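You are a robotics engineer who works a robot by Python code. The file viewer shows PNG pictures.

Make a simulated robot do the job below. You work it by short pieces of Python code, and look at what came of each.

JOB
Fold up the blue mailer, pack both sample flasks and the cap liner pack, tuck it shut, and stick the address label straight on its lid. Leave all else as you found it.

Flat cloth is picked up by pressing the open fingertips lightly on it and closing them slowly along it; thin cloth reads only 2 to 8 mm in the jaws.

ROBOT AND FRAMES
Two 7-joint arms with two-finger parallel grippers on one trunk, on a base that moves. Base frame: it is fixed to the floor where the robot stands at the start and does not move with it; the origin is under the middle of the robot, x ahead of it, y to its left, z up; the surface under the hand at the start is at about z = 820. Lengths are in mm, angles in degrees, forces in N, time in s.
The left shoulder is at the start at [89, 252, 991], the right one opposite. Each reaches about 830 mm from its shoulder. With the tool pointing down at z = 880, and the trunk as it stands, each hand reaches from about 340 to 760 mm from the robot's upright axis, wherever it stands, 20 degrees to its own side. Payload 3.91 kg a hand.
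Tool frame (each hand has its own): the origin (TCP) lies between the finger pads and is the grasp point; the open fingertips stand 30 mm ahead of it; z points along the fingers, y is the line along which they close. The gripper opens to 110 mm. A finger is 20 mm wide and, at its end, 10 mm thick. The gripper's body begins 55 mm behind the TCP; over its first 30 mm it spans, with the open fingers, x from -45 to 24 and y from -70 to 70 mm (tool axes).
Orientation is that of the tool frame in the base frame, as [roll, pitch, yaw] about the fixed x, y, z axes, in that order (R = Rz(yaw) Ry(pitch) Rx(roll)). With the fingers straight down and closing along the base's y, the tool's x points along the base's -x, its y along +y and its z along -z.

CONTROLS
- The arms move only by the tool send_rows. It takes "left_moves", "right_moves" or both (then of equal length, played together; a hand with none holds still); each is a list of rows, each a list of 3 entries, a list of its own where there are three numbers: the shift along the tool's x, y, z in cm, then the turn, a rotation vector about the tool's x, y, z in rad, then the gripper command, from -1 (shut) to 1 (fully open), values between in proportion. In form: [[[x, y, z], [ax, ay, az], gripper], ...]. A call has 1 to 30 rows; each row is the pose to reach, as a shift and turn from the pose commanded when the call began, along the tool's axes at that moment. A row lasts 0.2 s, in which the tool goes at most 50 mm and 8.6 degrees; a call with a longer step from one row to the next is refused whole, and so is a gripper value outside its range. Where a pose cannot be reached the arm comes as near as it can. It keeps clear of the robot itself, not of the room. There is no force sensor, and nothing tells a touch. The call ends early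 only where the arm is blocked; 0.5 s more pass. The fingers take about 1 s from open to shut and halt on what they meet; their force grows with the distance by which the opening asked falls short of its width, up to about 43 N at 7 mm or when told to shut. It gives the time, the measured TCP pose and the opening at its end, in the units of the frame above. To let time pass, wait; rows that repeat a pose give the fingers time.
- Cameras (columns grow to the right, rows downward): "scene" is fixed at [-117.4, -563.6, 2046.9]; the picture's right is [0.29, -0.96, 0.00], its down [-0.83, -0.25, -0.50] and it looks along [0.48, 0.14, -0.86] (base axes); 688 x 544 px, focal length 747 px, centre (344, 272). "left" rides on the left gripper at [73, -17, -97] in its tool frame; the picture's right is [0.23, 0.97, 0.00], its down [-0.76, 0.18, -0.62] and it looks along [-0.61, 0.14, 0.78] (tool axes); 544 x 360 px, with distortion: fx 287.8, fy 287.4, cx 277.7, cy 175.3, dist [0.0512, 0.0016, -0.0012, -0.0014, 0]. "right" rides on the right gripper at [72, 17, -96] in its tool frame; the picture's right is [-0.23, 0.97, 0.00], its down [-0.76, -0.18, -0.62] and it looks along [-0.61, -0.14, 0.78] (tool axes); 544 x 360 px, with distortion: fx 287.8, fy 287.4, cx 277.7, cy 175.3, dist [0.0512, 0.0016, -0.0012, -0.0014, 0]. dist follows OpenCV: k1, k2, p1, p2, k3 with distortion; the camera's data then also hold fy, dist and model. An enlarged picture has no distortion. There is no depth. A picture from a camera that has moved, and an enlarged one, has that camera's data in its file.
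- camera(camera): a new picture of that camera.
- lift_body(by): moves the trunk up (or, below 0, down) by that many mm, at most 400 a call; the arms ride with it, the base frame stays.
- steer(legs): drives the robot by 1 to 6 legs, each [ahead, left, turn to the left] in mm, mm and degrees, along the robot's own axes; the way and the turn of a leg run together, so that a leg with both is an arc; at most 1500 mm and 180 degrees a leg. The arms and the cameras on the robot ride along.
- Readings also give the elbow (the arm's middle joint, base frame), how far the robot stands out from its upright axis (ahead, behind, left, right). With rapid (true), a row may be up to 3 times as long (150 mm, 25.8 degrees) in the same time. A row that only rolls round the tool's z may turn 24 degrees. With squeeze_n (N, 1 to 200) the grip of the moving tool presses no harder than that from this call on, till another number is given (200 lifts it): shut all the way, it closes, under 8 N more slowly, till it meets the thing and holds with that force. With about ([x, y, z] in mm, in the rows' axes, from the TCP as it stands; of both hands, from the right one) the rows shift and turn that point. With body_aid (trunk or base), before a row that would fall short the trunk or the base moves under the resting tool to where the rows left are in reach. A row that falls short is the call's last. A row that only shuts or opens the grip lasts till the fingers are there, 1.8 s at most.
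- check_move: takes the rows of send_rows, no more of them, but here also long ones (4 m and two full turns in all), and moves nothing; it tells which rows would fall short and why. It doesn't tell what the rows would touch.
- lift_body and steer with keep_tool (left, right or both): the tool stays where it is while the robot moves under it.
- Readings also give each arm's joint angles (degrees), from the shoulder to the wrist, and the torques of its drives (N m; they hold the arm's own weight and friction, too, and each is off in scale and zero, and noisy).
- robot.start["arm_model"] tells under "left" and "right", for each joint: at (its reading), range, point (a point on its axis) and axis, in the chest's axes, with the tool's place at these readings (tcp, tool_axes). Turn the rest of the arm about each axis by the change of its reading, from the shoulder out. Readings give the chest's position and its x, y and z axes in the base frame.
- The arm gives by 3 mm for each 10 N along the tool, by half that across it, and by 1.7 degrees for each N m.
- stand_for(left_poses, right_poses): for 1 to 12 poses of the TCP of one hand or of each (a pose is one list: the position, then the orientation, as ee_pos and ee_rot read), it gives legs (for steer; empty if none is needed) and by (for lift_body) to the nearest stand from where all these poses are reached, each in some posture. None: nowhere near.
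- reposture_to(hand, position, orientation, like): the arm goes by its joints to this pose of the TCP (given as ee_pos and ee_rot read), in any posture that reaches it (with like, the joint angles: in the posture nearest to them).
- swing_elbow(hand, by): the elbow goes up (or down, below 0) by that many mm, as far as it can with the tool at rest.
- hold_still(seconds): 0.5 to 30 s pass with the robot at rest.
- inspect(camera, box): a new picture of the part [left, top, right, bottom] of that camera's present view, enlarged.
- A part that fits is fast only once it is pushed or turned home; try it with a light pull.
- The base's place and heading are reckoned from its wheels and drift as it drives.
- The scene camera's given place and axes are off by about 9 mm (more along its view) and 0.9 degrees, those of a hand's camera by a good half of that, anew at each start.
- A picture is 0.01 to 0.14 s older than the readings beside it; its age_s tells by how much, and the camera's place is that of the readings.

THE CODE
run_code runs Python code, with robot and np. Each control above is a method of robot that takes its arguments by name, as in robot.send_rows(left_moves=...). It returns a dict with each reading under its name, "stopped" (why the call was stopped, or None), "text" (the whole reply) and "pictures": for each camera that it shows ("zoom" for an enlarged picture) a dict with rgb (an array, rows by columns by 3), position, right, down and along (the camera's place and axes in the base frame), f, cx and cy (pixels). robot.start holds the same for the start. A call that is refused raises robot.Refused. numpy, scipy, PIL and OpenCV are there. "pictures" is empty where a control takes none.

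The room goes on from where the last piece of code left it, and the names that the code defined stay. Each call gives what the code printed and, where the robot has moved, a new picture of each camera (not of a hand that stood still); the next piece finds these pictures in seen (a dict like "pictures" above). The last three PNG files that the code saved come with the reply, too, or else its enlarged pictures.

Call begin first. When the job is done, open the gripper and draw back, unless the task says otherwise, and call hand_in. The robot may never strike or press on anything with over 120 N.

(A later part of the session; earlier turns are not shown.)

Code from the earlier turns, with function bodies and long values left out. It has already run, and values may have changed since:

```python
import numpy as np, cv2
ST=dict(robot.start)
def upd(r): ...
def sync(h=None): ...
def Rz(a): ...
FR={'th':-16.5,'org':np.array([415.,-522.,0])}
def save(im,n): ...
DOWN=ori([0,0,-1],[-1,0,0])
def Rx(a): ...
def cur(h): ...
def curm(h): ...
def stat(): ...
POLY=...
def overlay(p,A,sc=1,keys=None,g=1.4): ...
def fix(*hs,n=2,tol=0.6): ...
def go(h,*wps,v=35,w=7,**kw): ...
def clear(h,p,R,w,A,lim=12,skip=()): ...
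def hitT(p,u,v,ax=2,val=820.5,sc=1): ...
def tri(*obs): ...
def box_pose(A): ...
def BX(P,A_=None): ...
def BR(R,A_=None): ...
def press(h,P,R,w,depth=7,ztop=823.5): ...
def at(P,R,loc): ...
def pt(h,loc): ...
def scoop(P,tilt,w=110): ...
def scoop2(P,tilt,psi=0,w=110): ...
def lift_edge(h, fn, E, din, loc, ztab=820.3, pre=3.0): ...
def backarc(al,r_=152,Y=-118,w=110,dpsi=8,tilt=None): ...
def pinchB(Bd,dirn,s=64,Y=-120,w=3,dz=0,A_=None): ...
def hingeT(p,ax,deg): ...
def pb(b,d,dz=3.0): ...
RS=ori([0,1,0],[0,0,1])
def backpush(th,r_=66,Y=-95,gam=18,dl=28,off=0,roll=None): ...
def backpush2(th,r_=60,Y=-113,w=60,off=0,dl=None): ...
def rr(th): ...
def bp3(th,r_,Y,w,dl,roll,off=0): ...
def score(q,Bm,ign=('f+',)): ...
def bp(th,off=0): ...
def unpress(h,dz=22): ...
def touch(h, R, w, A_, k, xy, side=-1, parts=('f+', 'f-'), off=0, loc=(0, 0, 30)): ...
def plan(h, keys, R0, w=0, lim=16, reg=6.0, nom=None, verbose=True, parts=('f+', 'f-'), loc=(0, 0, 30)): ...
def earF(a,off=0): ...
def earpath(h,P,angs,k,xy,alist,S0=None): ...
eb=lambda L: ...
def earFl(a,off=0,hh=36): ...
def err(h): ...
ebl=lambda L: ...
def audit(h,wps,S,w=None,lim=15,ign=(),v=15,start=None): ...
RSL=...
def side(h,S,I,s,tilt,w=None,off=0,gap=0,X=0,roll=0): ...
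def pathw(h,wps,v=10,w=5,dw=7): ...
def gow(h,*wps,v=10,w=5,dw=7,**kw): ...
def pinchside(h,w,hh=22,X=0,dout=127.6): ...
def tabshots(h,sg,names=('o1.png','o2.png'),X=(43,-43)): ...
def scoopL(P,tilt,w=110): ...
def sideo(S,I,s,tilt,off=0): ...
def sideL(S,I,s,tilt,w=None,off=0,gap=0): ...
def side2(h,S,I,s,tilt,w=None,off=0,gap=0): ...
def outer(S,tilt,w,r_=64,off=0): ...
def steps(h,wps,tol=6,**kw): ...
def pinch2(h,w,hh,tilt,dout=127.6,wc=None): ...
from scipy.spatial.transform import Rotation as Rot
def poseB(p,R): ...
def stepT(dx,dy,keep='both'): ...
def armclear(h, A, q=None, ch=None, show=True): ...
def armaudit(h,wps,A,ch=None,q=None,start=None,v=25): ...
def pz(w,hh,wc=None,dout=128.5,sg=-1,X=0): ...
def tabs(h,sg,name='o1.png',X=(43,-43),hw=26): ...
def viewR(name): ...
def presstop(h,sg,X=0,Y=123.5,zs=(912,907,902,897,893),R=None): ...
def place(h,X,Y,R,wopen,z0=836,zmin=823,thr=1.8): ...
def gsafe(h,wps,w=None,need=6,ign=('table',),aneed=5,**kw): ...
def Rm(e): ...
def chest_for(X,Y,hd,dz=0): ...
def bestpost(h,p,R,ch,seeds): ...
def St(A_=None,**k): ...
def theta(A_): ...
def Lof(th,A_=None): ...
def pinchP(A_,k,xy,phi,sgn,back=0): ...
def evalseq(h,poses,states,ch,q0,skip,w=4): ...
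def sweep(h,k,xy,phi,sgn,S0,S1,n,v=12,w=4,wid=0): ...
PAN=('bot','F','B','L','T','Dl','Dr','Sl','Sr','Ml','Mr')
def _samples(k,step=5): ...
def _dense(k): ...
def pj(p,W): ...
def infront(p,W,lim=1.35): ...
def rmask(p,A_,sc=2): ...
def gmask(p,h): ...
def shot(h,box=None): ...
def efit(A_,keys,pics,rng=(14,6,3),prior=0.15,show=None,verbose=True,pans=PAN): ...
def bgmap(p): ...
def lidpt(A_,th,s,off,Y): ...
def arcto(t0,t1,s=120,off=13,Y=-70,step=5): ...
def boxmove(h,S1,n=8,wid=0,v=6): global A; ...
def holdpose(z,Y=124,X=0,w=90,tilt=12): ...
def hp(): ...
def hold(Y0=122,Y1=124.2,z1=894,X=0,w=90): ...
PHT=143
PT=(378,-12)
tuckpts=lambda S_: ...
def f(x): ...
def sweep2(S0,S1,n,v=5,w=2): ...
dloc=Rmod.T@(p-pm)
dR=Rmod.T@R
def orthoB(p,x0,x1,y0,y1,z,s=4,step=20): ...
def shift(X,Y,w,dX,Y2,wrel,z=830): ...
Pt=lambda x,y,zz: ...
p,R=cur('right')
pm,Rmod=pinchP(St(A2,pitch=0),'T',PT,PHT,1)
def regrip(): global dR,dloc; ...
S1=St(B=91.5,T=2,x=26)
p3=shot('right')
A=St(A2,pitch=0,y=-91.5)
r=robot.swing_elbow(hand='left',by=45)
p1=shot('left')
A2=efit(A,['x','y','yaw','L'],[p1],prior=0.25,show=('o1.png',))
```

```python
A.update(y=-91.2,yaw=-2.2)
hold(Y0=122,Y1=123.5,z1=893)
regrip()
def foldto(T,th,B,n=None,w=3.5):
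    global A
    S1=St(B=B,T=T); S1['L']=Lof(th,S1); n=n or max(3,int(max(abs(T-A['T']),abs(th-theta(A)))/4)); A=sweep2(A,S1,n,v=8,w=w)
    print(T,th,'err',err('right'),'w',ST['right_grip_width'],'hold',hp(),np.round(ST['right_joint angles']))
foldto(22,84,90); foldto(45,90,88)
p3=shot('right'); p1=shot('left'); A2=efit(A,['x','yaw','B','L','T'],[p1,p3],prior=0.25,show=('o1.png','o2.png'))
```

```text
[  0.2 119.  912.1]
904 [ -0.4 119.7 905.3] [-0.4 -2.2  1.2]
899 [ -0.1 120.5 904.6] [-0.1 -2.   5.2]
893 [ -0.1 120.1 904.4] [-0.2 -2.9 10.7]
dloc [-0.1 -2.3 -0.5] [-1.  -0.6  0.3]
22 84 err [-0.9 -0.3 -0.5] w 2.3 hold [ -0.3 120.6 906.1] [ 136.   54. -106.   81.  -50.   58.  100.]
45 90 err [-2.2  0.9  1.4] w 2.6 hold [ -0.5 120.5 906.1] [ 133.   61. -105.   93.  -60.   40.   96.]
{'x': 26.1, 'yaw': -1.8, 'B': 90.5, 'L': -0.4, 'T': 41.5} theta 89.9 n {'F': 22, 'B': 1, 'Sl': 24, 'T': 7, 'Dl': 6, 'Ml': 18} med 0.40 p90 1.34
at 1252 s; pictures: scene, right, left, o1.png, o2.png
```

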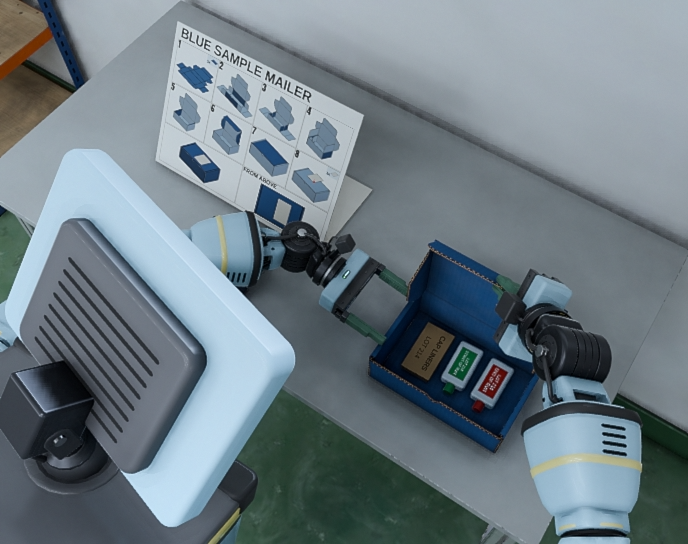

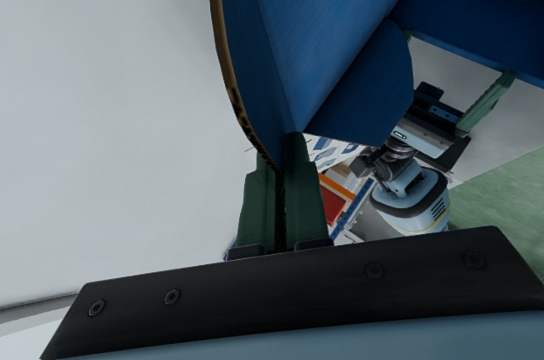

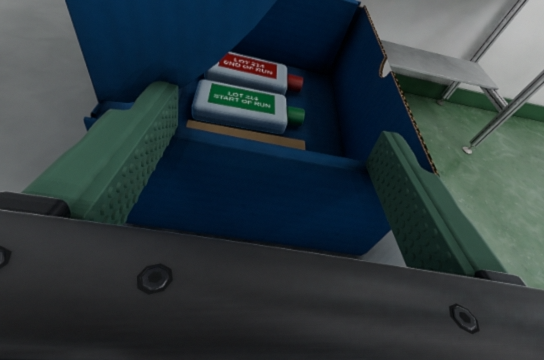

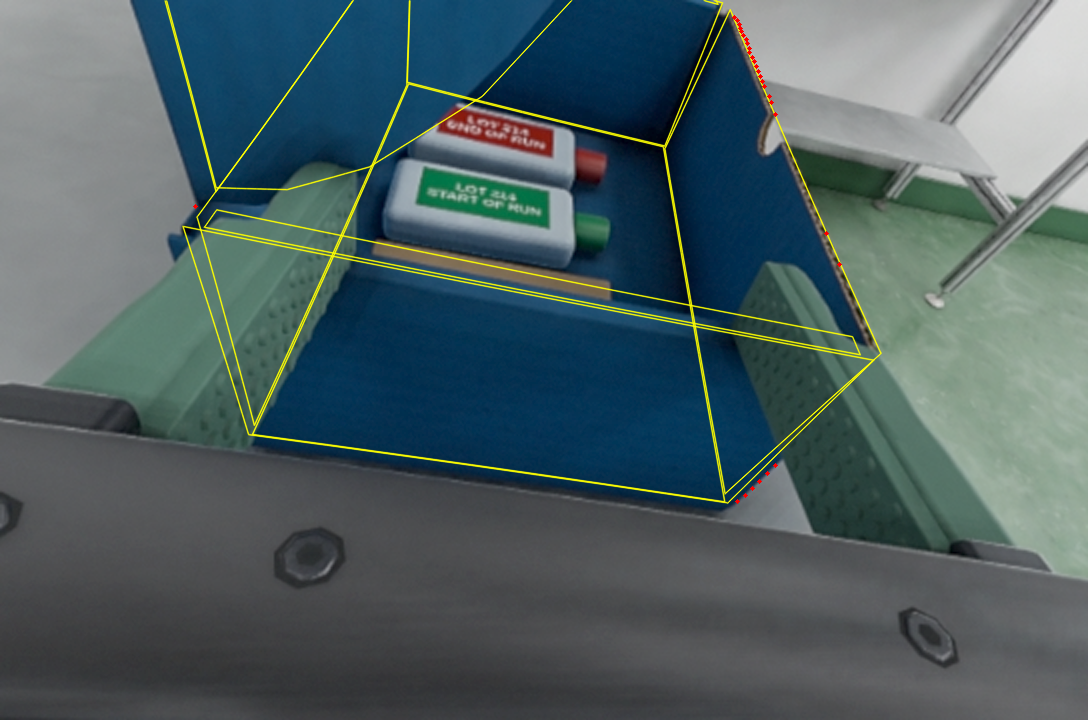

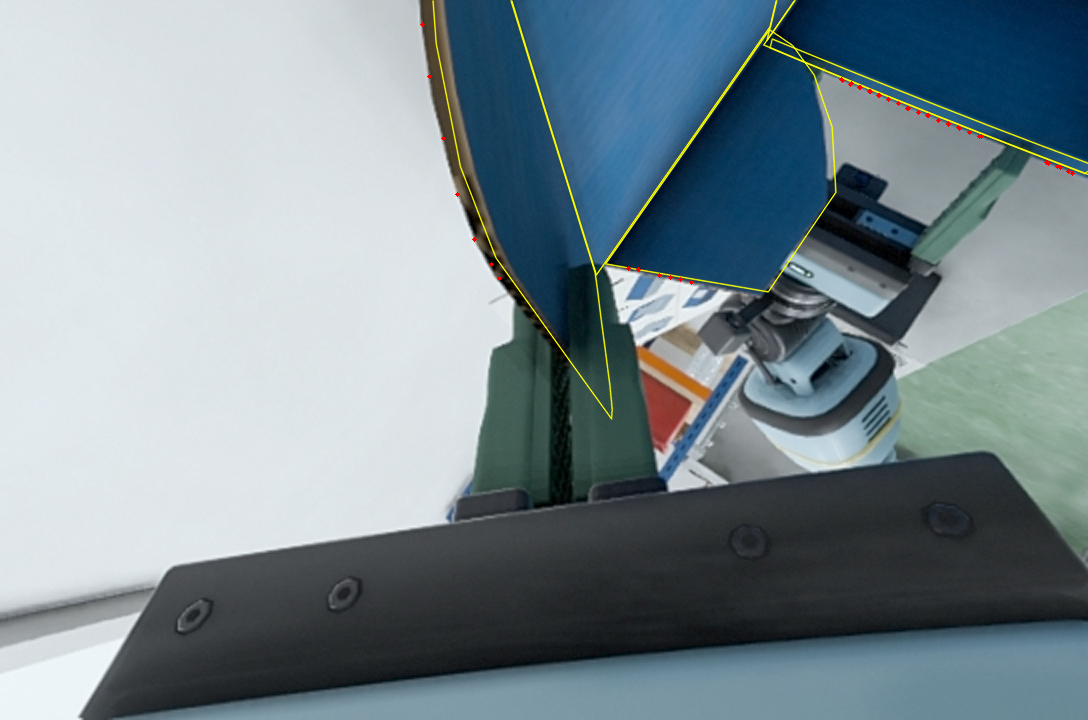

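```python
foldto(70,98,88); foldto(100,107,88)
p3=shot('right'); p1=shot('left'); A2=efit(A,['x','y','yaw','B','L','T'],[p1,p3],prior=0.25,show=('o1.png','o2.png'))
print(clear('right',*curm('right'),3,A,40),armclear('right',A))
```

```text
70 98 err [-2.1 -0.   1. ] w 2.6 hold [ -0.5 120.6 906.1] [ 126.   65. -104.   99.  -67.   21.   89.]
100 107 err [-1.9  0.5  0.5] w 2.6 hold [ -0.6 120.1 905.9] [ 92.  64. -75.  99. -61.   6.  56.]
{'x': 25.4, 'y': -90.6, 'yaw': -1.9, 'B': 83.4, 'L': -6.8, 'T': 95.2} theta 103.4 n {'F': 18, 'B': 1, 'L': 2, 'Sl': 6, 'T': 6, 'Dl': 3, 'Ml': 11} med 0.25 p90 0.84
{'f+:T': -1, 'f-:T': 2, 'body:T': 31, 'body:Dr': 38, 'cam:Dr': 27} {}
at 1255 s; pictures: scene, right, o1.png, o2.png
```

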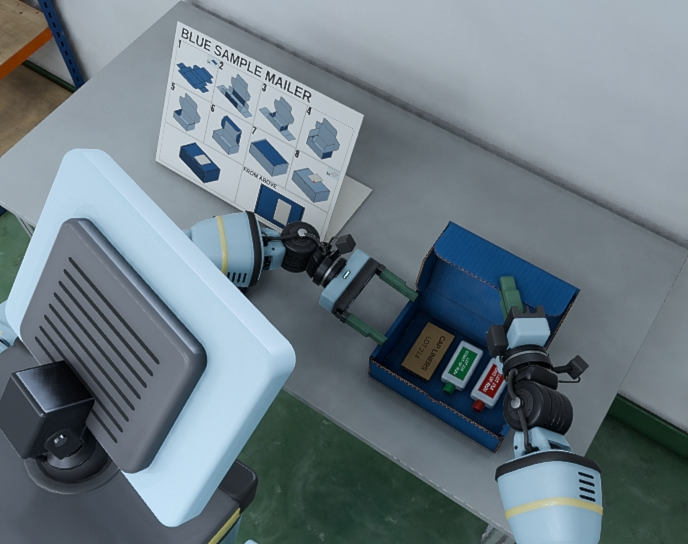

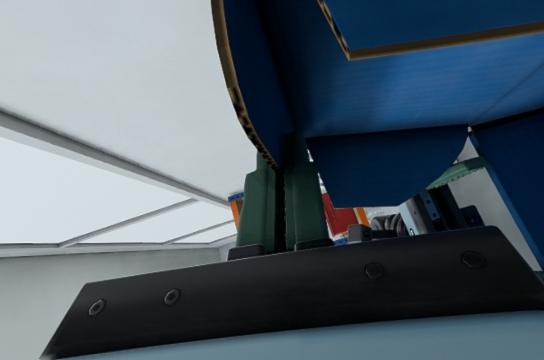

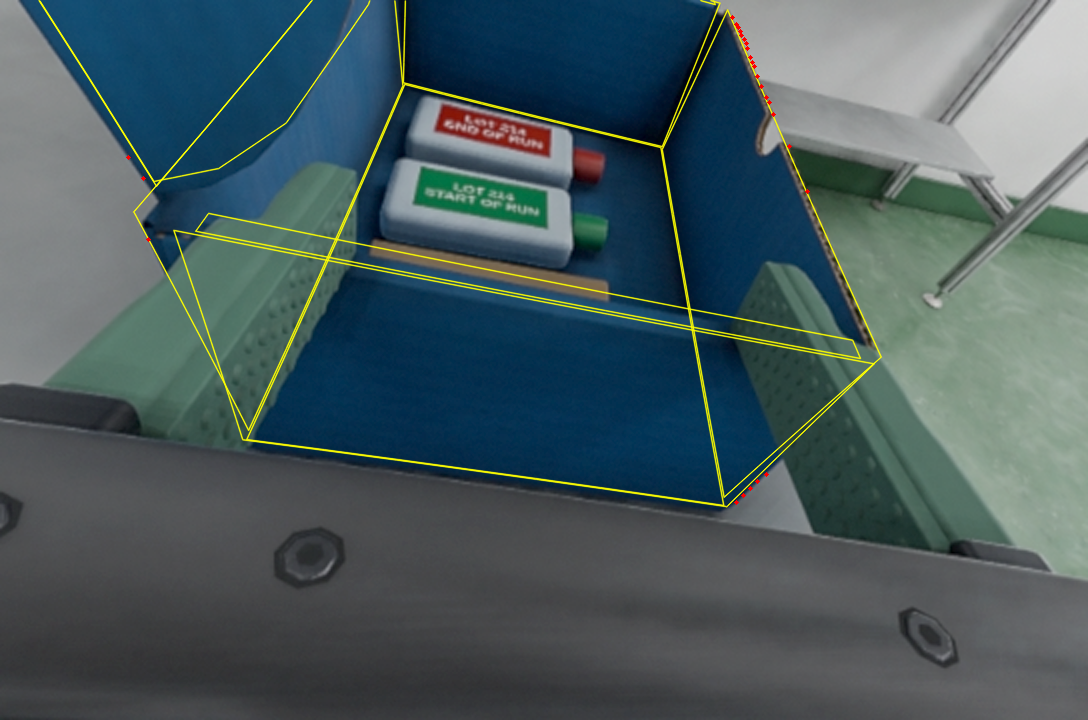

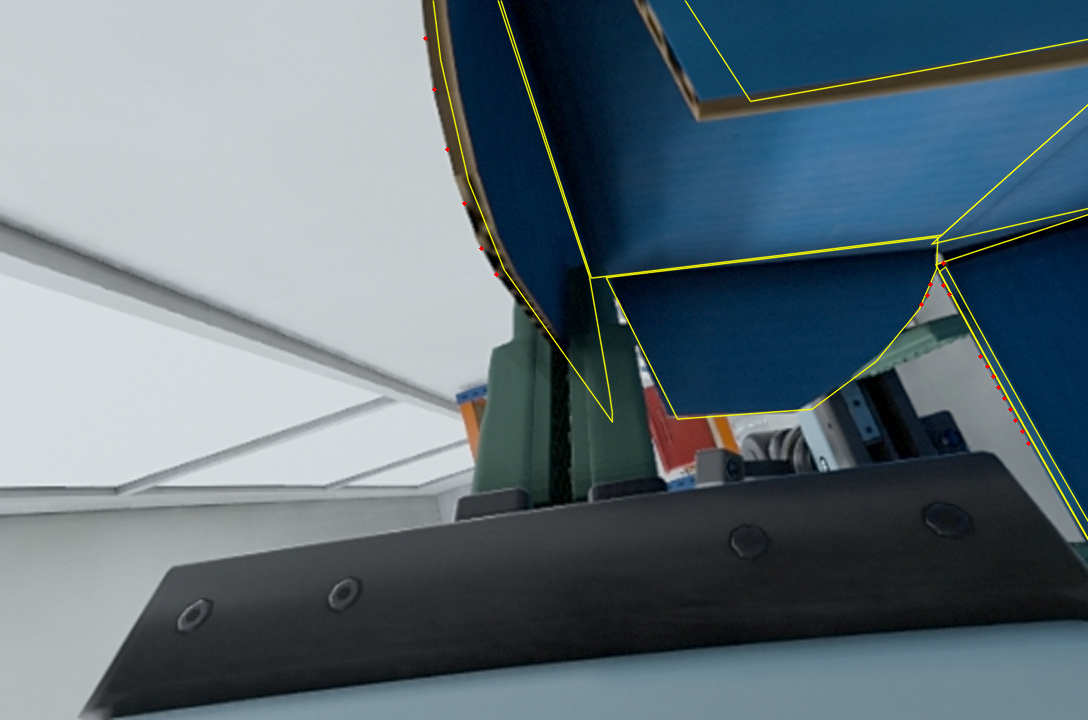

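```python
foldto(114,110,87); print(clear('right',*curm('right'),3,A,30),armclear('right',A))
foldto(126,112,87); print(clear('right',*curm('right'),3,A,30),armclear('right',A))
p3=shot('right'); save(overlay(p3,A,2,keys=PAN),'o1.png')
foldto(100,104,87); foldto(80,92,89)
p3=shot('right'); p1=shot('left'); save(overlay(p3,A,2,keys=PAN),'o2.png'); save(overlay(p1,A,2,keys=PAN),'o3.png')
```

```text
114 110 err [-2.8  0.4  0.9] w 2.6 hold [ -0.9 120.2 905.9] [ 64.  54. -40.  94. -57.  12.  29.]
{'f+:T': -1, 'f-:T': 3, 'body:Dr': 26, 'cam:Dr': 15} {}
126 112 err [-2.4 -0.9  0.5] w 2.6 hold [ -0.7 120.3 906. ] [ 53.  40. -21.  89. -54.  22.   7.]
{'f+:T': -1, 'f-:T': 2, 'body:Dr': 18, 'cam:Dr': 11} {'fore:Dr': 65, 'fore:Sr': 43, 'fore:F': 45}
100 104 err [-0.7 -1.  -1.4] w 2.1 hold [ -0.7 120.3 905.9] [ 86.  64. -68. 100. -60.   4.  50.]
80 92 err [ 2.  -1.9 -1.3] w 2.8 hold [ -0.6 120.1 905.9] [ 124.   70. -111.  108.  -55.   -1.   63.]
at 1261 s; pictures: scene, right, o1.png, o2.png, o3.png
```

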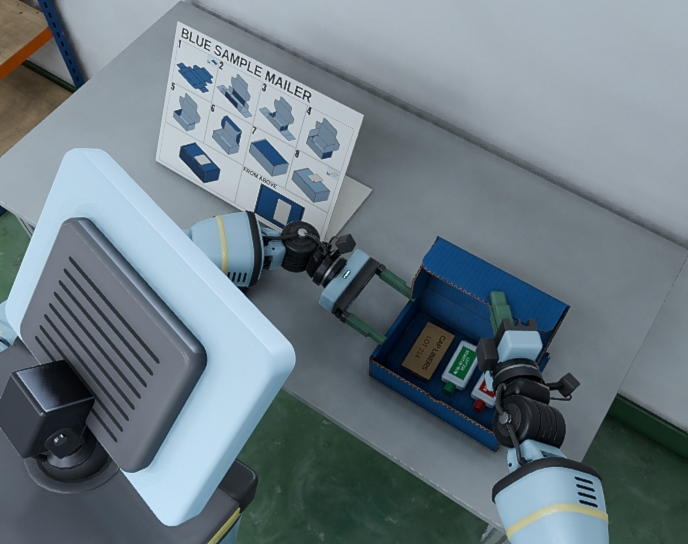

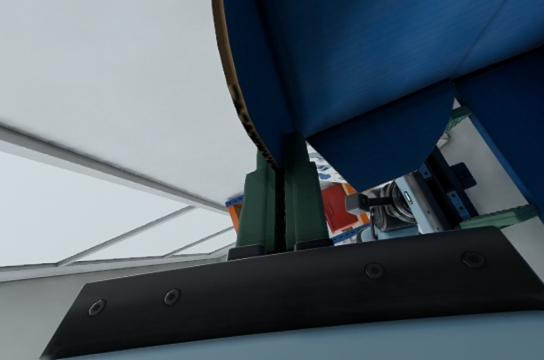

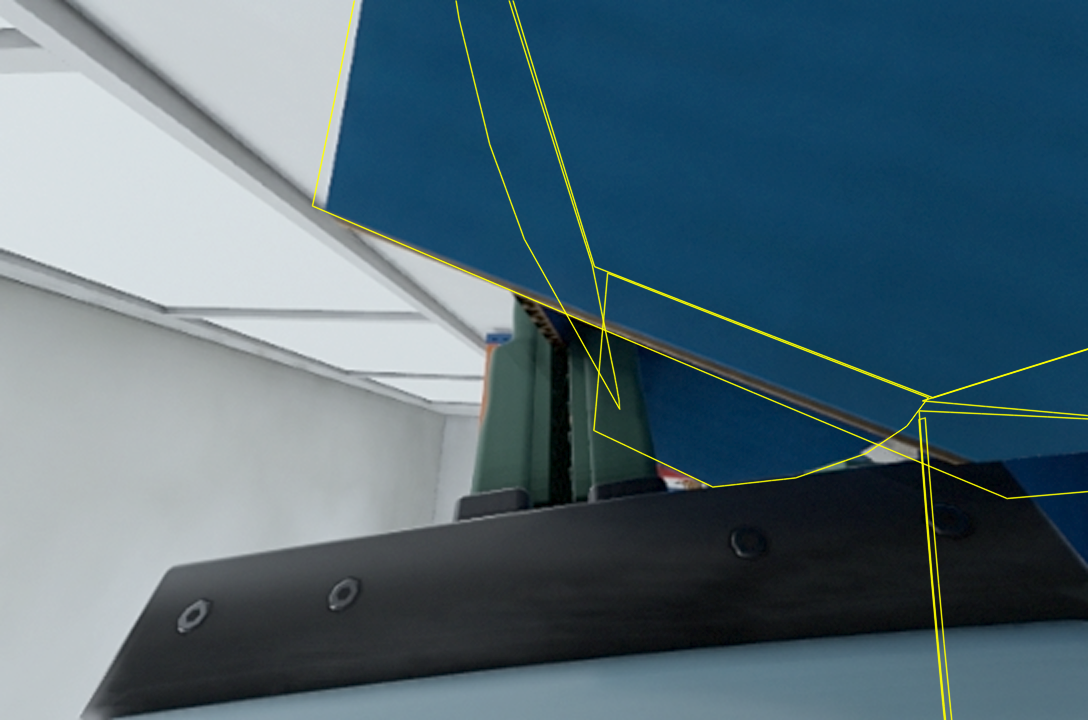

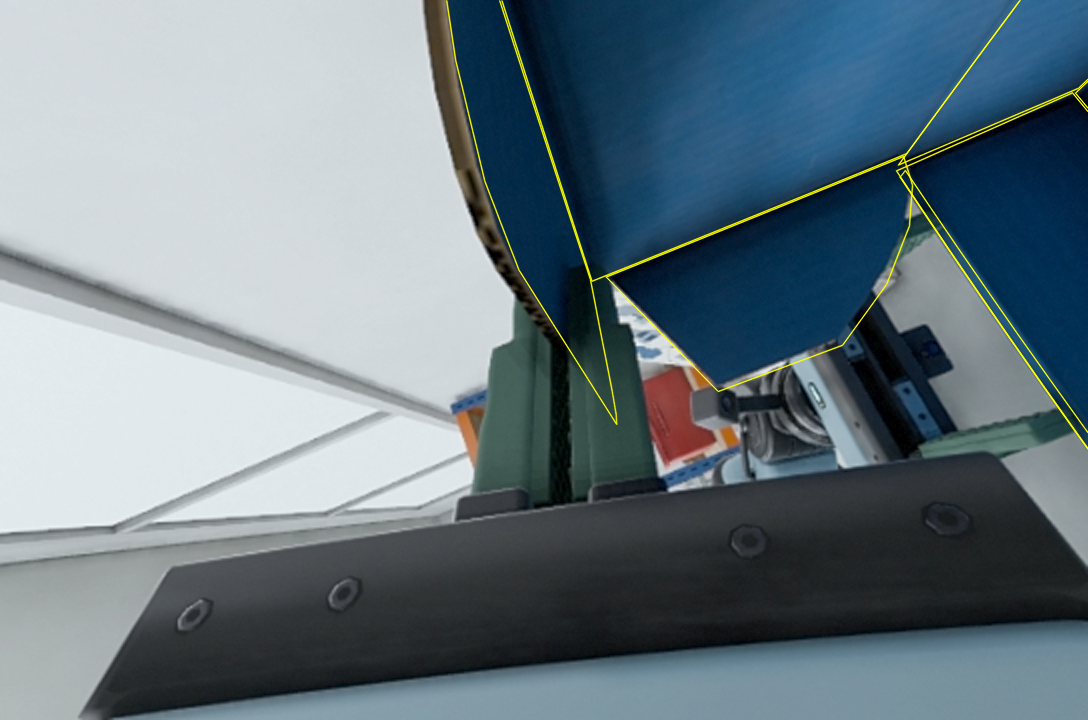

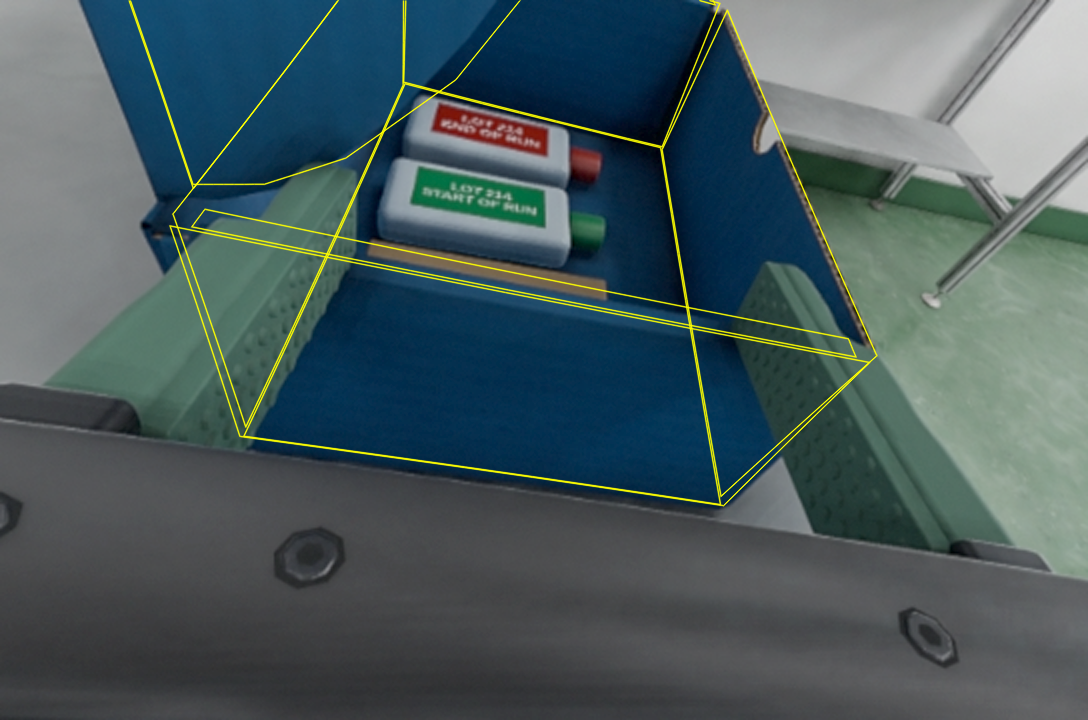

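```python
go('left',holdpose(910,Y=123.5),v=3); go('left',holdpose(914,Y=132),v=4); sync('left')
gsafe('left',[holdpose(985,Y=215,tilt=5,X=-30,w=110)],v=12,need=4,aneed=15)
foldto(78,68,90)
p,R=cur('right'); gow('right',(p,R,34),dw=3); go('right',(p-45*R[:,2],R,40),v=6); go('right',(p-70*R[:,2],R,60),v=10)
p3=shot('right'); p1=shot('left'); A['L']=Lof(60); A2=efit(A,['x','y','yaw','B','L','T','Dl','Dr'],[p1,p3],prior=0.2,rng=(20,12,6,3),show=('o1.png','o2.png'))
```

```text
{'f+:Sl': 22, 'f+:Ml': 22, 'f-:Sl': 22, 'f-:Ml': 22, 'f-:Dl': 24} ({'fore:disp': 35}, 'e0', 'm39', array([ 92.,  30., -81.,  78., -19.,  43., -94.]), array([-209.,  553., 1058.]))
78 68 err [-1.6  0.3  0.8] w 2.1 hold [-31.1 213.6 985. ] [ 100.   77. -102.  118.  -91.  -29.   70.]
{'x': 10.2, 'y': -86.4, 'yaw': -0.4, 'B': 88.1, 'L': 10.1, 'T': 80.4, 'Dl': 88.8, 'Dr': 88.3} theta 81.9 n {'bot': 29, 'F': 46, 'B': 9, 'Sl': 48, 'Sr': 3, 'Mr': 12, 'T': 12, 'Dl': 8, 'Ml': 25} med 0.62 p90 1.89
at 1274 s; pictures: scene, right, left, o1.png, o2.png
```

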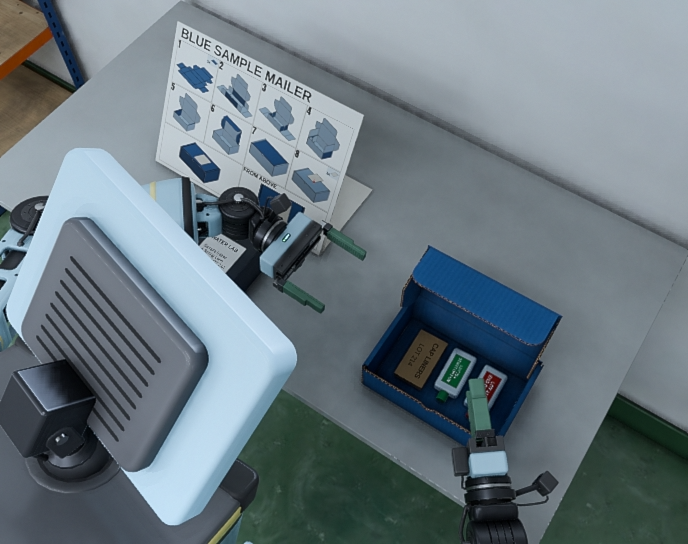

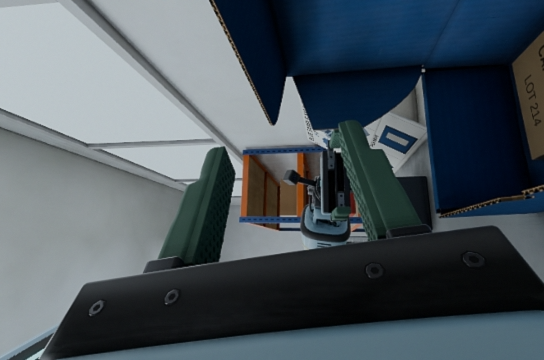

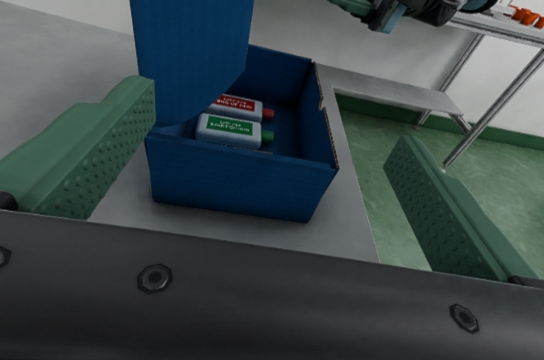

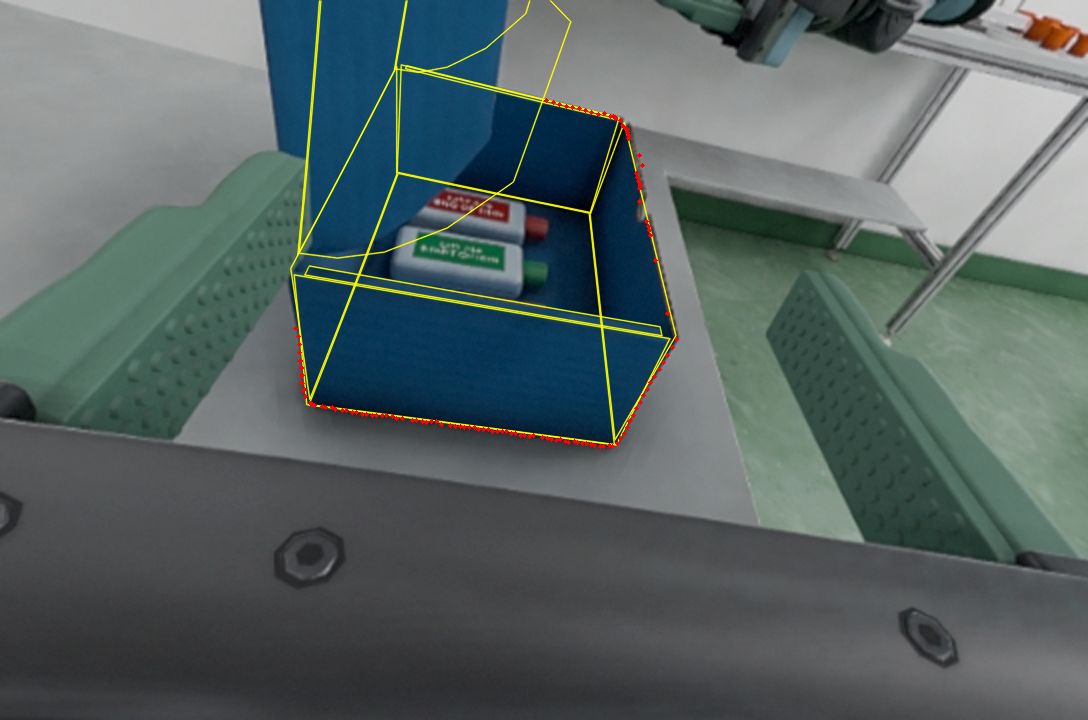

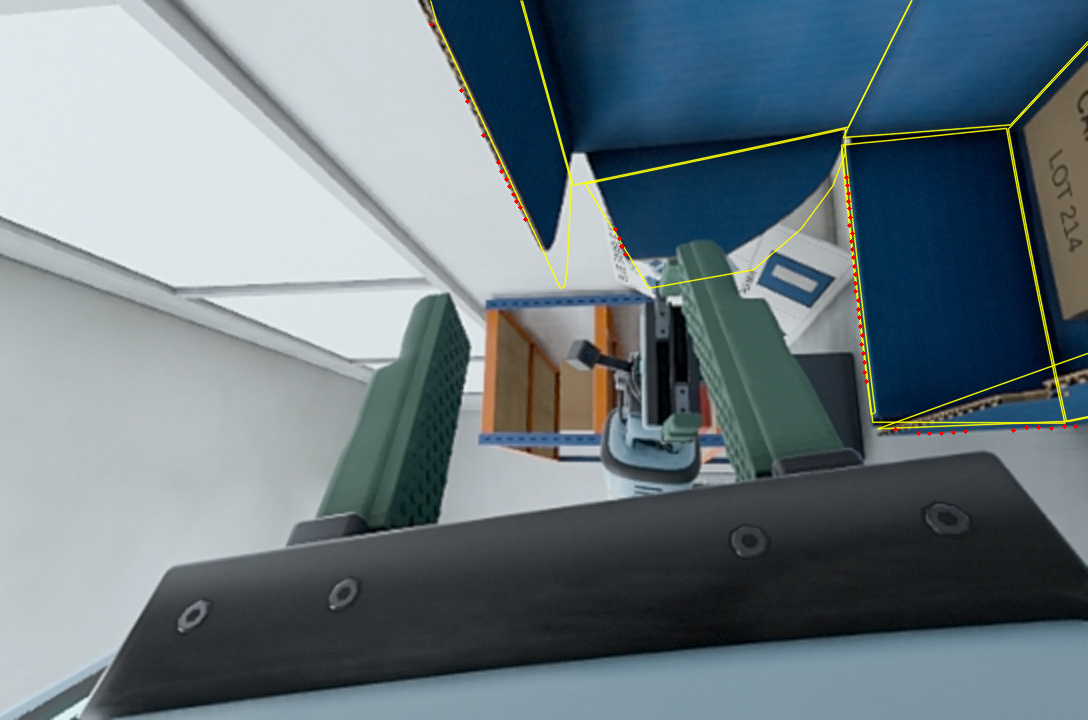

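```python
import inspect as _ins
import dis
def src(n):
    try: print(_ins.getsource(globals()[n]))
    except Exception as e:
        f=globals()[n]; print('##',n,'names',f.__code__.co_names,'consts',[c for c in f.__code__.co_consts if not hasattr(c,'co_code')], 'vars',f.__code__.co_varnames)
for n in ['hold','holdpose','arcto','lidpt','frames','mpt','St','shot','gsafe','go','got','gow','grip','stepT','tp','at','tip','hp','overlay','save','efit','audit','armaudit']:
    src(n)
print(POLY)
```

```text
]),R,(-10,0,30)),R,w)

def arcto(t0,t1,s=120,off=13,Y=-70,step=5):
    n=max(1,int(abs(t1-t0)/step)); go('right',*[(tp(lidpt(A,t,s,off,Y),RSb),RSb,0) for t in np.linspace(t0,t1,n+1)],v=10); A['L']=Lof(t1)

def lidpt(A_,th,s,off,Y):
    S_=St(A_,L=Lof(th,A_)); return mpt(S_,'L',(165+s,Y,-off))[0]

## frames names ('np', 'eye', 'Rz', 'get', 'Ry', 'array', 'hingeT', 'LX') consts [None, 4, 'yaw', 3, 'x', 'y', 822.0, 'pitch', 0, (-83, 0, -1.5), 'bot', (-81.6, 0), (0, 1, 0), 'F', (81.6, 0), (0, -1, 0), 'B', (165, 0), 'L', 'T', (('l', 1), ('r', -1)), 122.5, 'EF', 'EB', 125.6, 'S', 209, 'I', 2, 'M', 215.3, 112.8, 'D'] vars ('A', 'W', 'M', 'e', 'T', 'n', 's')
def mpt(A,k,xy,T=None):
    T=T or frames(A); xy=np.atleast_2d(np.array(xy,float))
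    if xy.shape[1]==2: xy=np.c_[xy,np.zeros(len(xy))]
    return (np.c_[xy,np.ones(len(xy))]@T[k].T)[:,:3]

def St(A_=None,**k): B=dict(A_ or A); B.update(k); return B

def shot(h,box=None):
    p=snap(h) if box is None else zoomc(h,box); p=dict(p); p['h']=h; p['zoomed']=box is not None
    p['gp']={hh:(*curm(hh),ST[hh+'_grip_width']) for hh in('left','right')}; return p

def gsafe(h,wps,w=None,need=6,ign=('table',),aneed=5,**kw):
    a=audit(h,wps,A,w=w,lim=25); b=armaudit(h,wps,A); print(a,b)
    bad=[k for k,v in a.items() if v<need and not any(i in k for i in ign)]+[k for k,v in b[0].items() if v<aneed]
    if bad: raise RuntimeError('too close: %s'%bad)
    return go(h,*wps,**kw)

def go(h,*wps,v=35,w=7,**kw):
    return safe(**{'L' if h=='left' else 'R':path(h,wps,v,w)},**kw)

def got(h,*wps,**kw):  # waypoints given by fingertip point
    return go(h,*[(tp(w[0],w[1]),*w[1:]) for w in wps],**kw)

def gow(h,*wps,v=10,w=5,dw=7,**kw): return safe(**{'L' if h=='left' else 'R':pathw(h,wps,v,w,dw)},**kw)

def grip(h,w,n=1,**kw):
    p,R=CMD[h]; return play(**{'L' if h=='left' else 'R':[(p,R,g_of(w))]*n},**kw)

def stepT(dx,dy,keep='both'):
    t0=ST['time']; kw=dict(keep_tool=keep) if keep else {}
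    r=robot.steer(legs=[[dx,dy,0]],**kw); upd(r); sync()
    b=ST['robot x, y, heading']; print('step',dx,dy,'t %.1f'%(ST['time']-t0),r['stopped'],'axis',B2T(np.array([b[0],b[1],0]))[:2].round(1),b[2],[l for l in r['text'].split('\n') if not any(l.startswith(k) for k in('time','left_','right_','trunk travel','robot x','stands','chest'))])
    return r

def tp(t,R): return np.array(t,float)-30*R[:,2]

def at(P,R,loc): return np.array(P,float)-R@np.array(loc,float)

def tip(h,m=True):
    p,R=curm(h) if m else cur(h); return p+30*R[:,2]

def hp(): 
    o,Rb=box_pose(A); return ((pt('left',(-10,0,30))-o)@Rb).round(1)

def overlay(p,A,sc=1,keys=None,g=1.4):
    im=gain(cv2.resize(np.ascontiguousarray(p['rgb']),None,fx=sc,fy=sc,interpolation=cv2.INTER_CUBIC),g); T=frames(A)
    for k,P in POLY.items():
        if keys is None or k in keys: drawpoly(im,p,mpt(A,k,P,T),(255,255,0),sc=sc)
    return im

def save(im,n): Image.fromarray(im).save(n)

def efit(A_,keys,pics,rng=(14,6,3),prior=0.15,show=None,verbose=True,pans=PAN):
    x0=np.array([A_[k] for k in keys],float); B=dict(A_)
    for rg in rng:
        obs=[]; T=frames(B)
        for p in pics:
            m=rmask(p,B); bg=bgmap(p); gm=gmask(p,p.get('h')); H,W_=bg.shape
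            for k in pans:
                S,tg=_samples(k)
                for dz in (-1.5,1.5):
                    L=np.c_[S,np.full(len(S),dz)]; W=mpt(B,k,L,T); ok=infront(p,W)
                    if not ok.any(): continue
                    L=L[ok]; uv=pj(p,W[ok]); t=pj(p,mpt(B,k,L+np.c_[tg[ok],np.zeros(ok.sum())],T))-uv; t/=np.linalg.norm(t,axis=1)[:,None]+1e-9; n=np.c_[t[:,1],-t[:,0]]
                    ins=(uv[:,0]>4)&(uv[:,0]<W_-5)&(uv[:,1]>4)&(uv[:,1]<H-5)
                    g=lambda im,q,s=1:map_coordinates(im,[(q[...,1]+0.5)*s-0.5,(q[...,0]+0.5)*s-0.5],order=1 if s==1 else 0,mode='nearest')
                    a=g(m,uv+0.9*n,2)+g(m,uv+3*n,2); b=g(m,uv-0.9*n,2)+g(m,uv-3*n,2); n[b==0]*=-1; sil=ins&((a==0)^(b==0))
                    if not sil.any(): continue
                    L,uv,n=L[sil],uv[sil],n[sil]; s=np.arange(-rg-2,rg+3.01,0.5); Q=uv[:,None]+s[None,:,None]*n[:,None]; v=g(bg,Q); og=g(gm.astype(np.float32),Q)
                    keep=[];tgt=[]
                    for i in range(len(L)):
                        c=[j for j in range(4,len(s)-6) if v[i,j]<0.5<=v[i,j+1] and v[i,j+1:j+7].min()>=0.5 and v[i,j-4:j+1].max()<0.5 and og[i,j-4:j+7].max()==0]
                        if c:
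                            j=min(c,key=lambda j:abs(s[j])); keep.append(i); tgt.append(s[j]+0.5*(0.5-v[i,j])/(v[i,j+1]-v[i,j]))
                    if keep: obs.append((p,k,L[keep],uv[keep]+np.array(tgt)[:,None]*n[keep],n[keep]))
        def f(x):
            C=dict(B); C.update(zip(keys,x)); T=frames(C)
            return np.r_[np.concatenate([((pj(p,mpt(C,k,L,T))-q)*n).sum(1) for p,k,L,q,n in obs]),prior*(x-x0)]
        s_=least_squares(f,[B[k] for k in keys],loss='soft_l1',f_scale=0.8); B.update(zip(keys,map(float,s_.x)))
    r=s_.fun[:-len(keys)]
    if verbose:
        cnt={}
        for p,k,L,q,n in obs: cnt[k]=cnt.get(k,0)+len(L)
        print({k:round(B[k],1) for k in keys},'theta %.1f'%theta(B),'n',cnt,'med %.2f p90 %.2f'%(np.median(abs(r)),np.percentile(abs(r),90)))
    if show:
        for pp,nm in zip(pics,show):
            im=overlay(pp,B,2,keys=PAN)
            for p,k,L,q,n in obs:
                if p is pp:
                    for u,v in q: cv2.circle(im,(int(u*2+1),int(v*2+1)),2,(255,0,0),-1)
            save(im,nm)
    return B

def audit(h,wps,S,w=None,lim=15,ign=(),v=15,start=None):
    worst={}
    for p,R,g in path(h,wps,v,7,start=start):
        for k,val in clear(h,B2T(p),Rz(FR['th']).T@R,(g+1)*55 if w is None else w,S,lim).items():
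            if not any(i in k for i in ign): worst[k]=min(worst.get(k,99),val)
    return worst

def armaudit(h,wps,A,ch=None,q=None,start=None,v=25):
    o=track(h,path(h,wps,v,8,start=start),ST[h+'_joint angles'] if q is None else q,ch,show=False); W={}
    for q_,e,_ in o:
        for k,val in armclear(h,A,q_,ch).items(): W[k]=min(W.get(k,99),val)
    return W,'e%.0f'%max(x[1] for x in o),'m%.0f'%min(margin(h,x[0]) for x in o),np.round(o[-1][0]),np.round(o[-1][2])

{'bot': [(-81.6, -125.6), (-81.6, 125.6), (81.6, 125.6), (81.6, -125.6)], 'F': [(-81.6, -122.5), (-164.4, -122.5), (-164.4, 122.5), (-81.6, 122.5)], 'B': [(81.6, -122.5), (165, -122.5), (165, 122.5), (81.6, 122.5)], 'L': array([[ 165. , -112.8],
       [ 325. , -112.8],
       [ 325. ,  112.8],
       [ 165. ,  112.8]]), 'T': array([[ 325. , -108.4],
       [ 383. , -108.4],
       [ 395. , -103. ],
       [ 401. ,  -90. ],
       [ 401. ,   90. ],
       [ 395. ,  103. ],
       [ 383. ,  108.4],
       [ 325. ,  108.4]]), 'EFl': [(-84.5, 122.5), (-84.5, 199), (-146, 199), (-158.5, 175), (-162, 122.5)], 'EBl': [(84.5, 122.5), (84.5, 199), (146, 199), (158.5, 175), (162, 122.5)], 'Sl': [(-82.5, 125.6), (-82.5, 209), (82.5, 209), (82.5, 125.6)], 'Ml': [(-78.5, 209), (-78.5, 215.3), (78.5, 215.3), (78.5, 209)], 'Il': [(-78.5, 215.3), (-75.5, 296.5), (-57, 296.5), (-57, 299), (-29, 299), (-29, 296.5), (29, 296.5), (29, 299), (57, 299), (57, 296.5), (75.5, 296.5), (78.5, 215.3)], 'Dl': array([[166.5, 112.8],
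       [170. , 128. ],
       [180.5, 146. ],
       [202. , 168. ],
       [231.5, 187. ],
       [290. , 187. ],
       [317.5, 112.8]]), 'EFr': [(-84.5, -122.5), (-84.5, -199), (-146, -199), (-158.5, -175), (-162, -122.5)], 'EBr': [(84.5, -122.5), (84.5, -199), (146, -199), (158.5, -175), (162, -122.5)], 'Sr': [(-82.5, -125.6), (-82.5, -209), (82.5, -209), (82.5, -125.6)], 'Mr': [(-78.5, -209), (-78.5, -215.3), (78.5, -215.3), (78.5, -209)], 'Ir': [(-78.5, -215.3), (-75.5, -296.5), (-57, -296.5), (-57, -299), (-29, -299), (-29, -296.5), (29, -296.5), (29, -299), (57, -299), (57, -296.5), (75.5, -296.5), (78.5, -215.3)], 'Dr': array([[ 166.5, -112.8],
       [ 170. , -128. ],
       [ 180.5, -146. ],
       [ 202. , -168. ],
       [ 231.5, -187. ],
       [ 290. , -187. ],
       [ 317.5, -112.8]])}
at 1274 s; pictures: none, as the robot has not moved
```

```python
ps=robot.camera(camera='scene')['pictures']['scene']
pl=robot.camera(camera='left')['pictures']['left']
pr=robot.camera(camera='right')['pictures']['right']
from PIL import Image
Image.fromarray(ps['rgb']).save('s.png');Image.fromarray(pl['rgb']).resize((1088,720)).save('l.png');Image.fromarray(pr['rgb']).resize((1088,720)).save('r.png')
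stat()
```

```text
left tcp [  4.2 152.3 997.7] tip [  3.  122.4 995.1] err [-1.  -1.5  0.1] aerr [-0.  -0.1 -0.1] w 110.0 q [ 93.1  30.  -83.7  78.2 -15.7  42.6 -95.9]
right tcp [ -87.  -159.2 1034.1] tip [ -62.9 -141.7 1037.8] err [-0.3  0.7 -1.1] aerr [ 0.2 -0.1  0.2] w 60.1 q [  96.5   88.  -103.1  122.9 -104.7  -31.6   81.1]
at 1274 s; pictures: s.png, l.png, r.png
```

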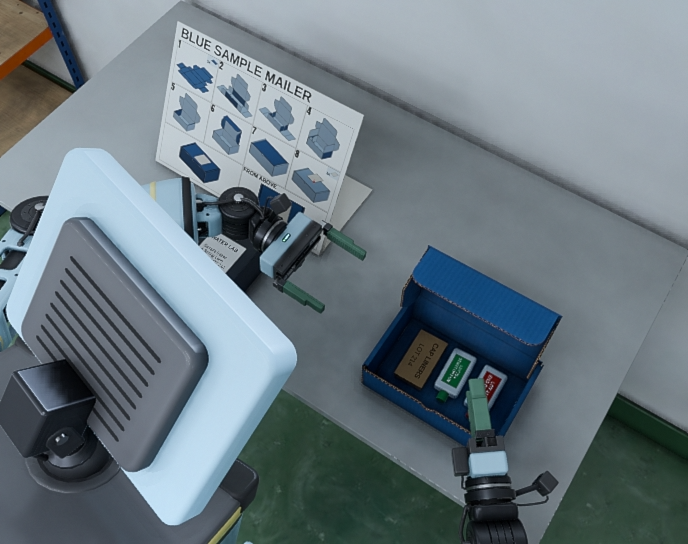

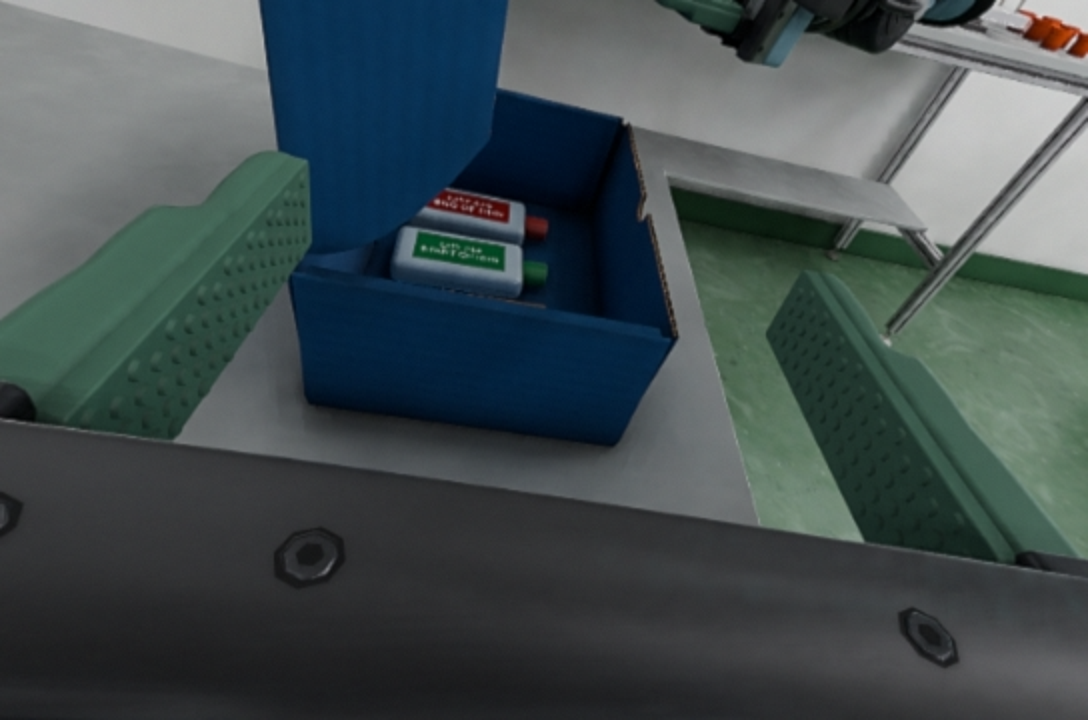

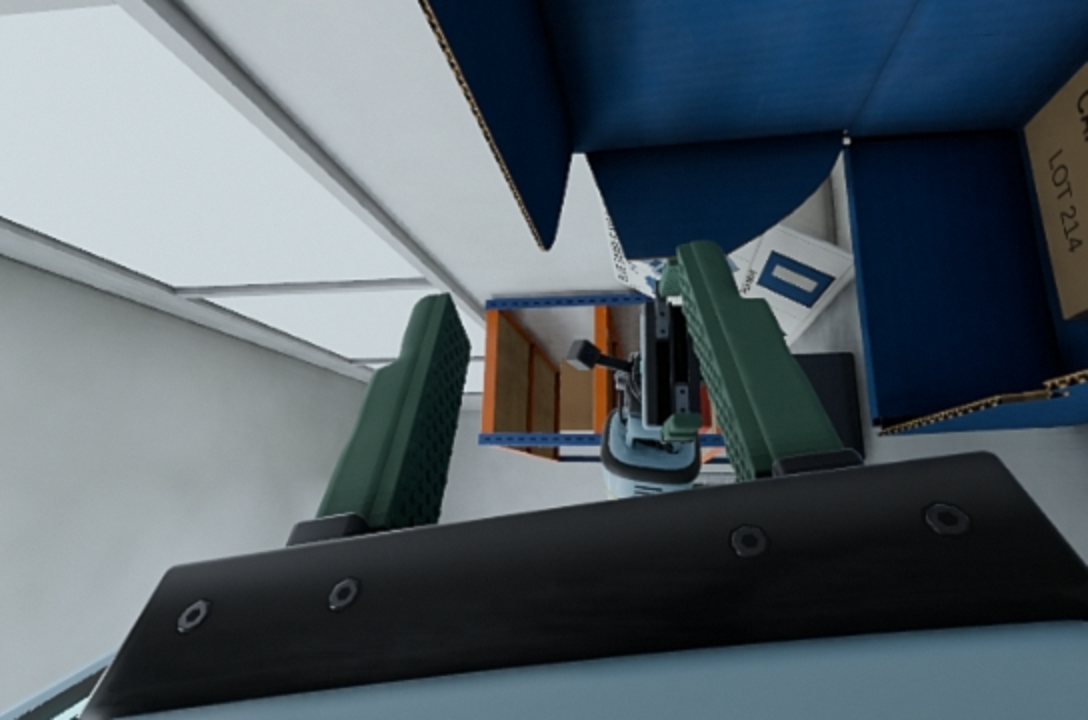

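```python
pL=shot('left'); pR=shot('right'); pS=shot('scene')
A3=St(A2,B=90); A3['L']=Lof(95,A3)
A3=efit(A3,['x','y','yaw','B','L','T'],[pL,pR,pS],show=('l.png','r.png','s.png'))
print(RS,RSL,FR)
```

```text
{'x': 11.3, 'y': -86.5, 'yaw': 0.1, 'B': 86.9, 'L': 2.6, 'T': 80.0} theta 90.5 n {'bot': 50, 'F': 79, 'B': 12, 'Dl': 65, 'Sl': 51, 'Sr': 1, 'Mr': 18, 'L': 17, 'T': 53, 'Ml': 26} med 0.65 p90 1.62
[[0. 1. 0.]
 [0. 0. 1.]
 [1. 0. 0.]] [[ 0. -1.  0.]
 [ 0.  0. -1.]
 [ 1.  0.  0.]] {'th': -16.5, 'org': array([ 395.3, -505.8,    0. ])}
at 1274 s; pictures: l.png, r.png, s.png
```

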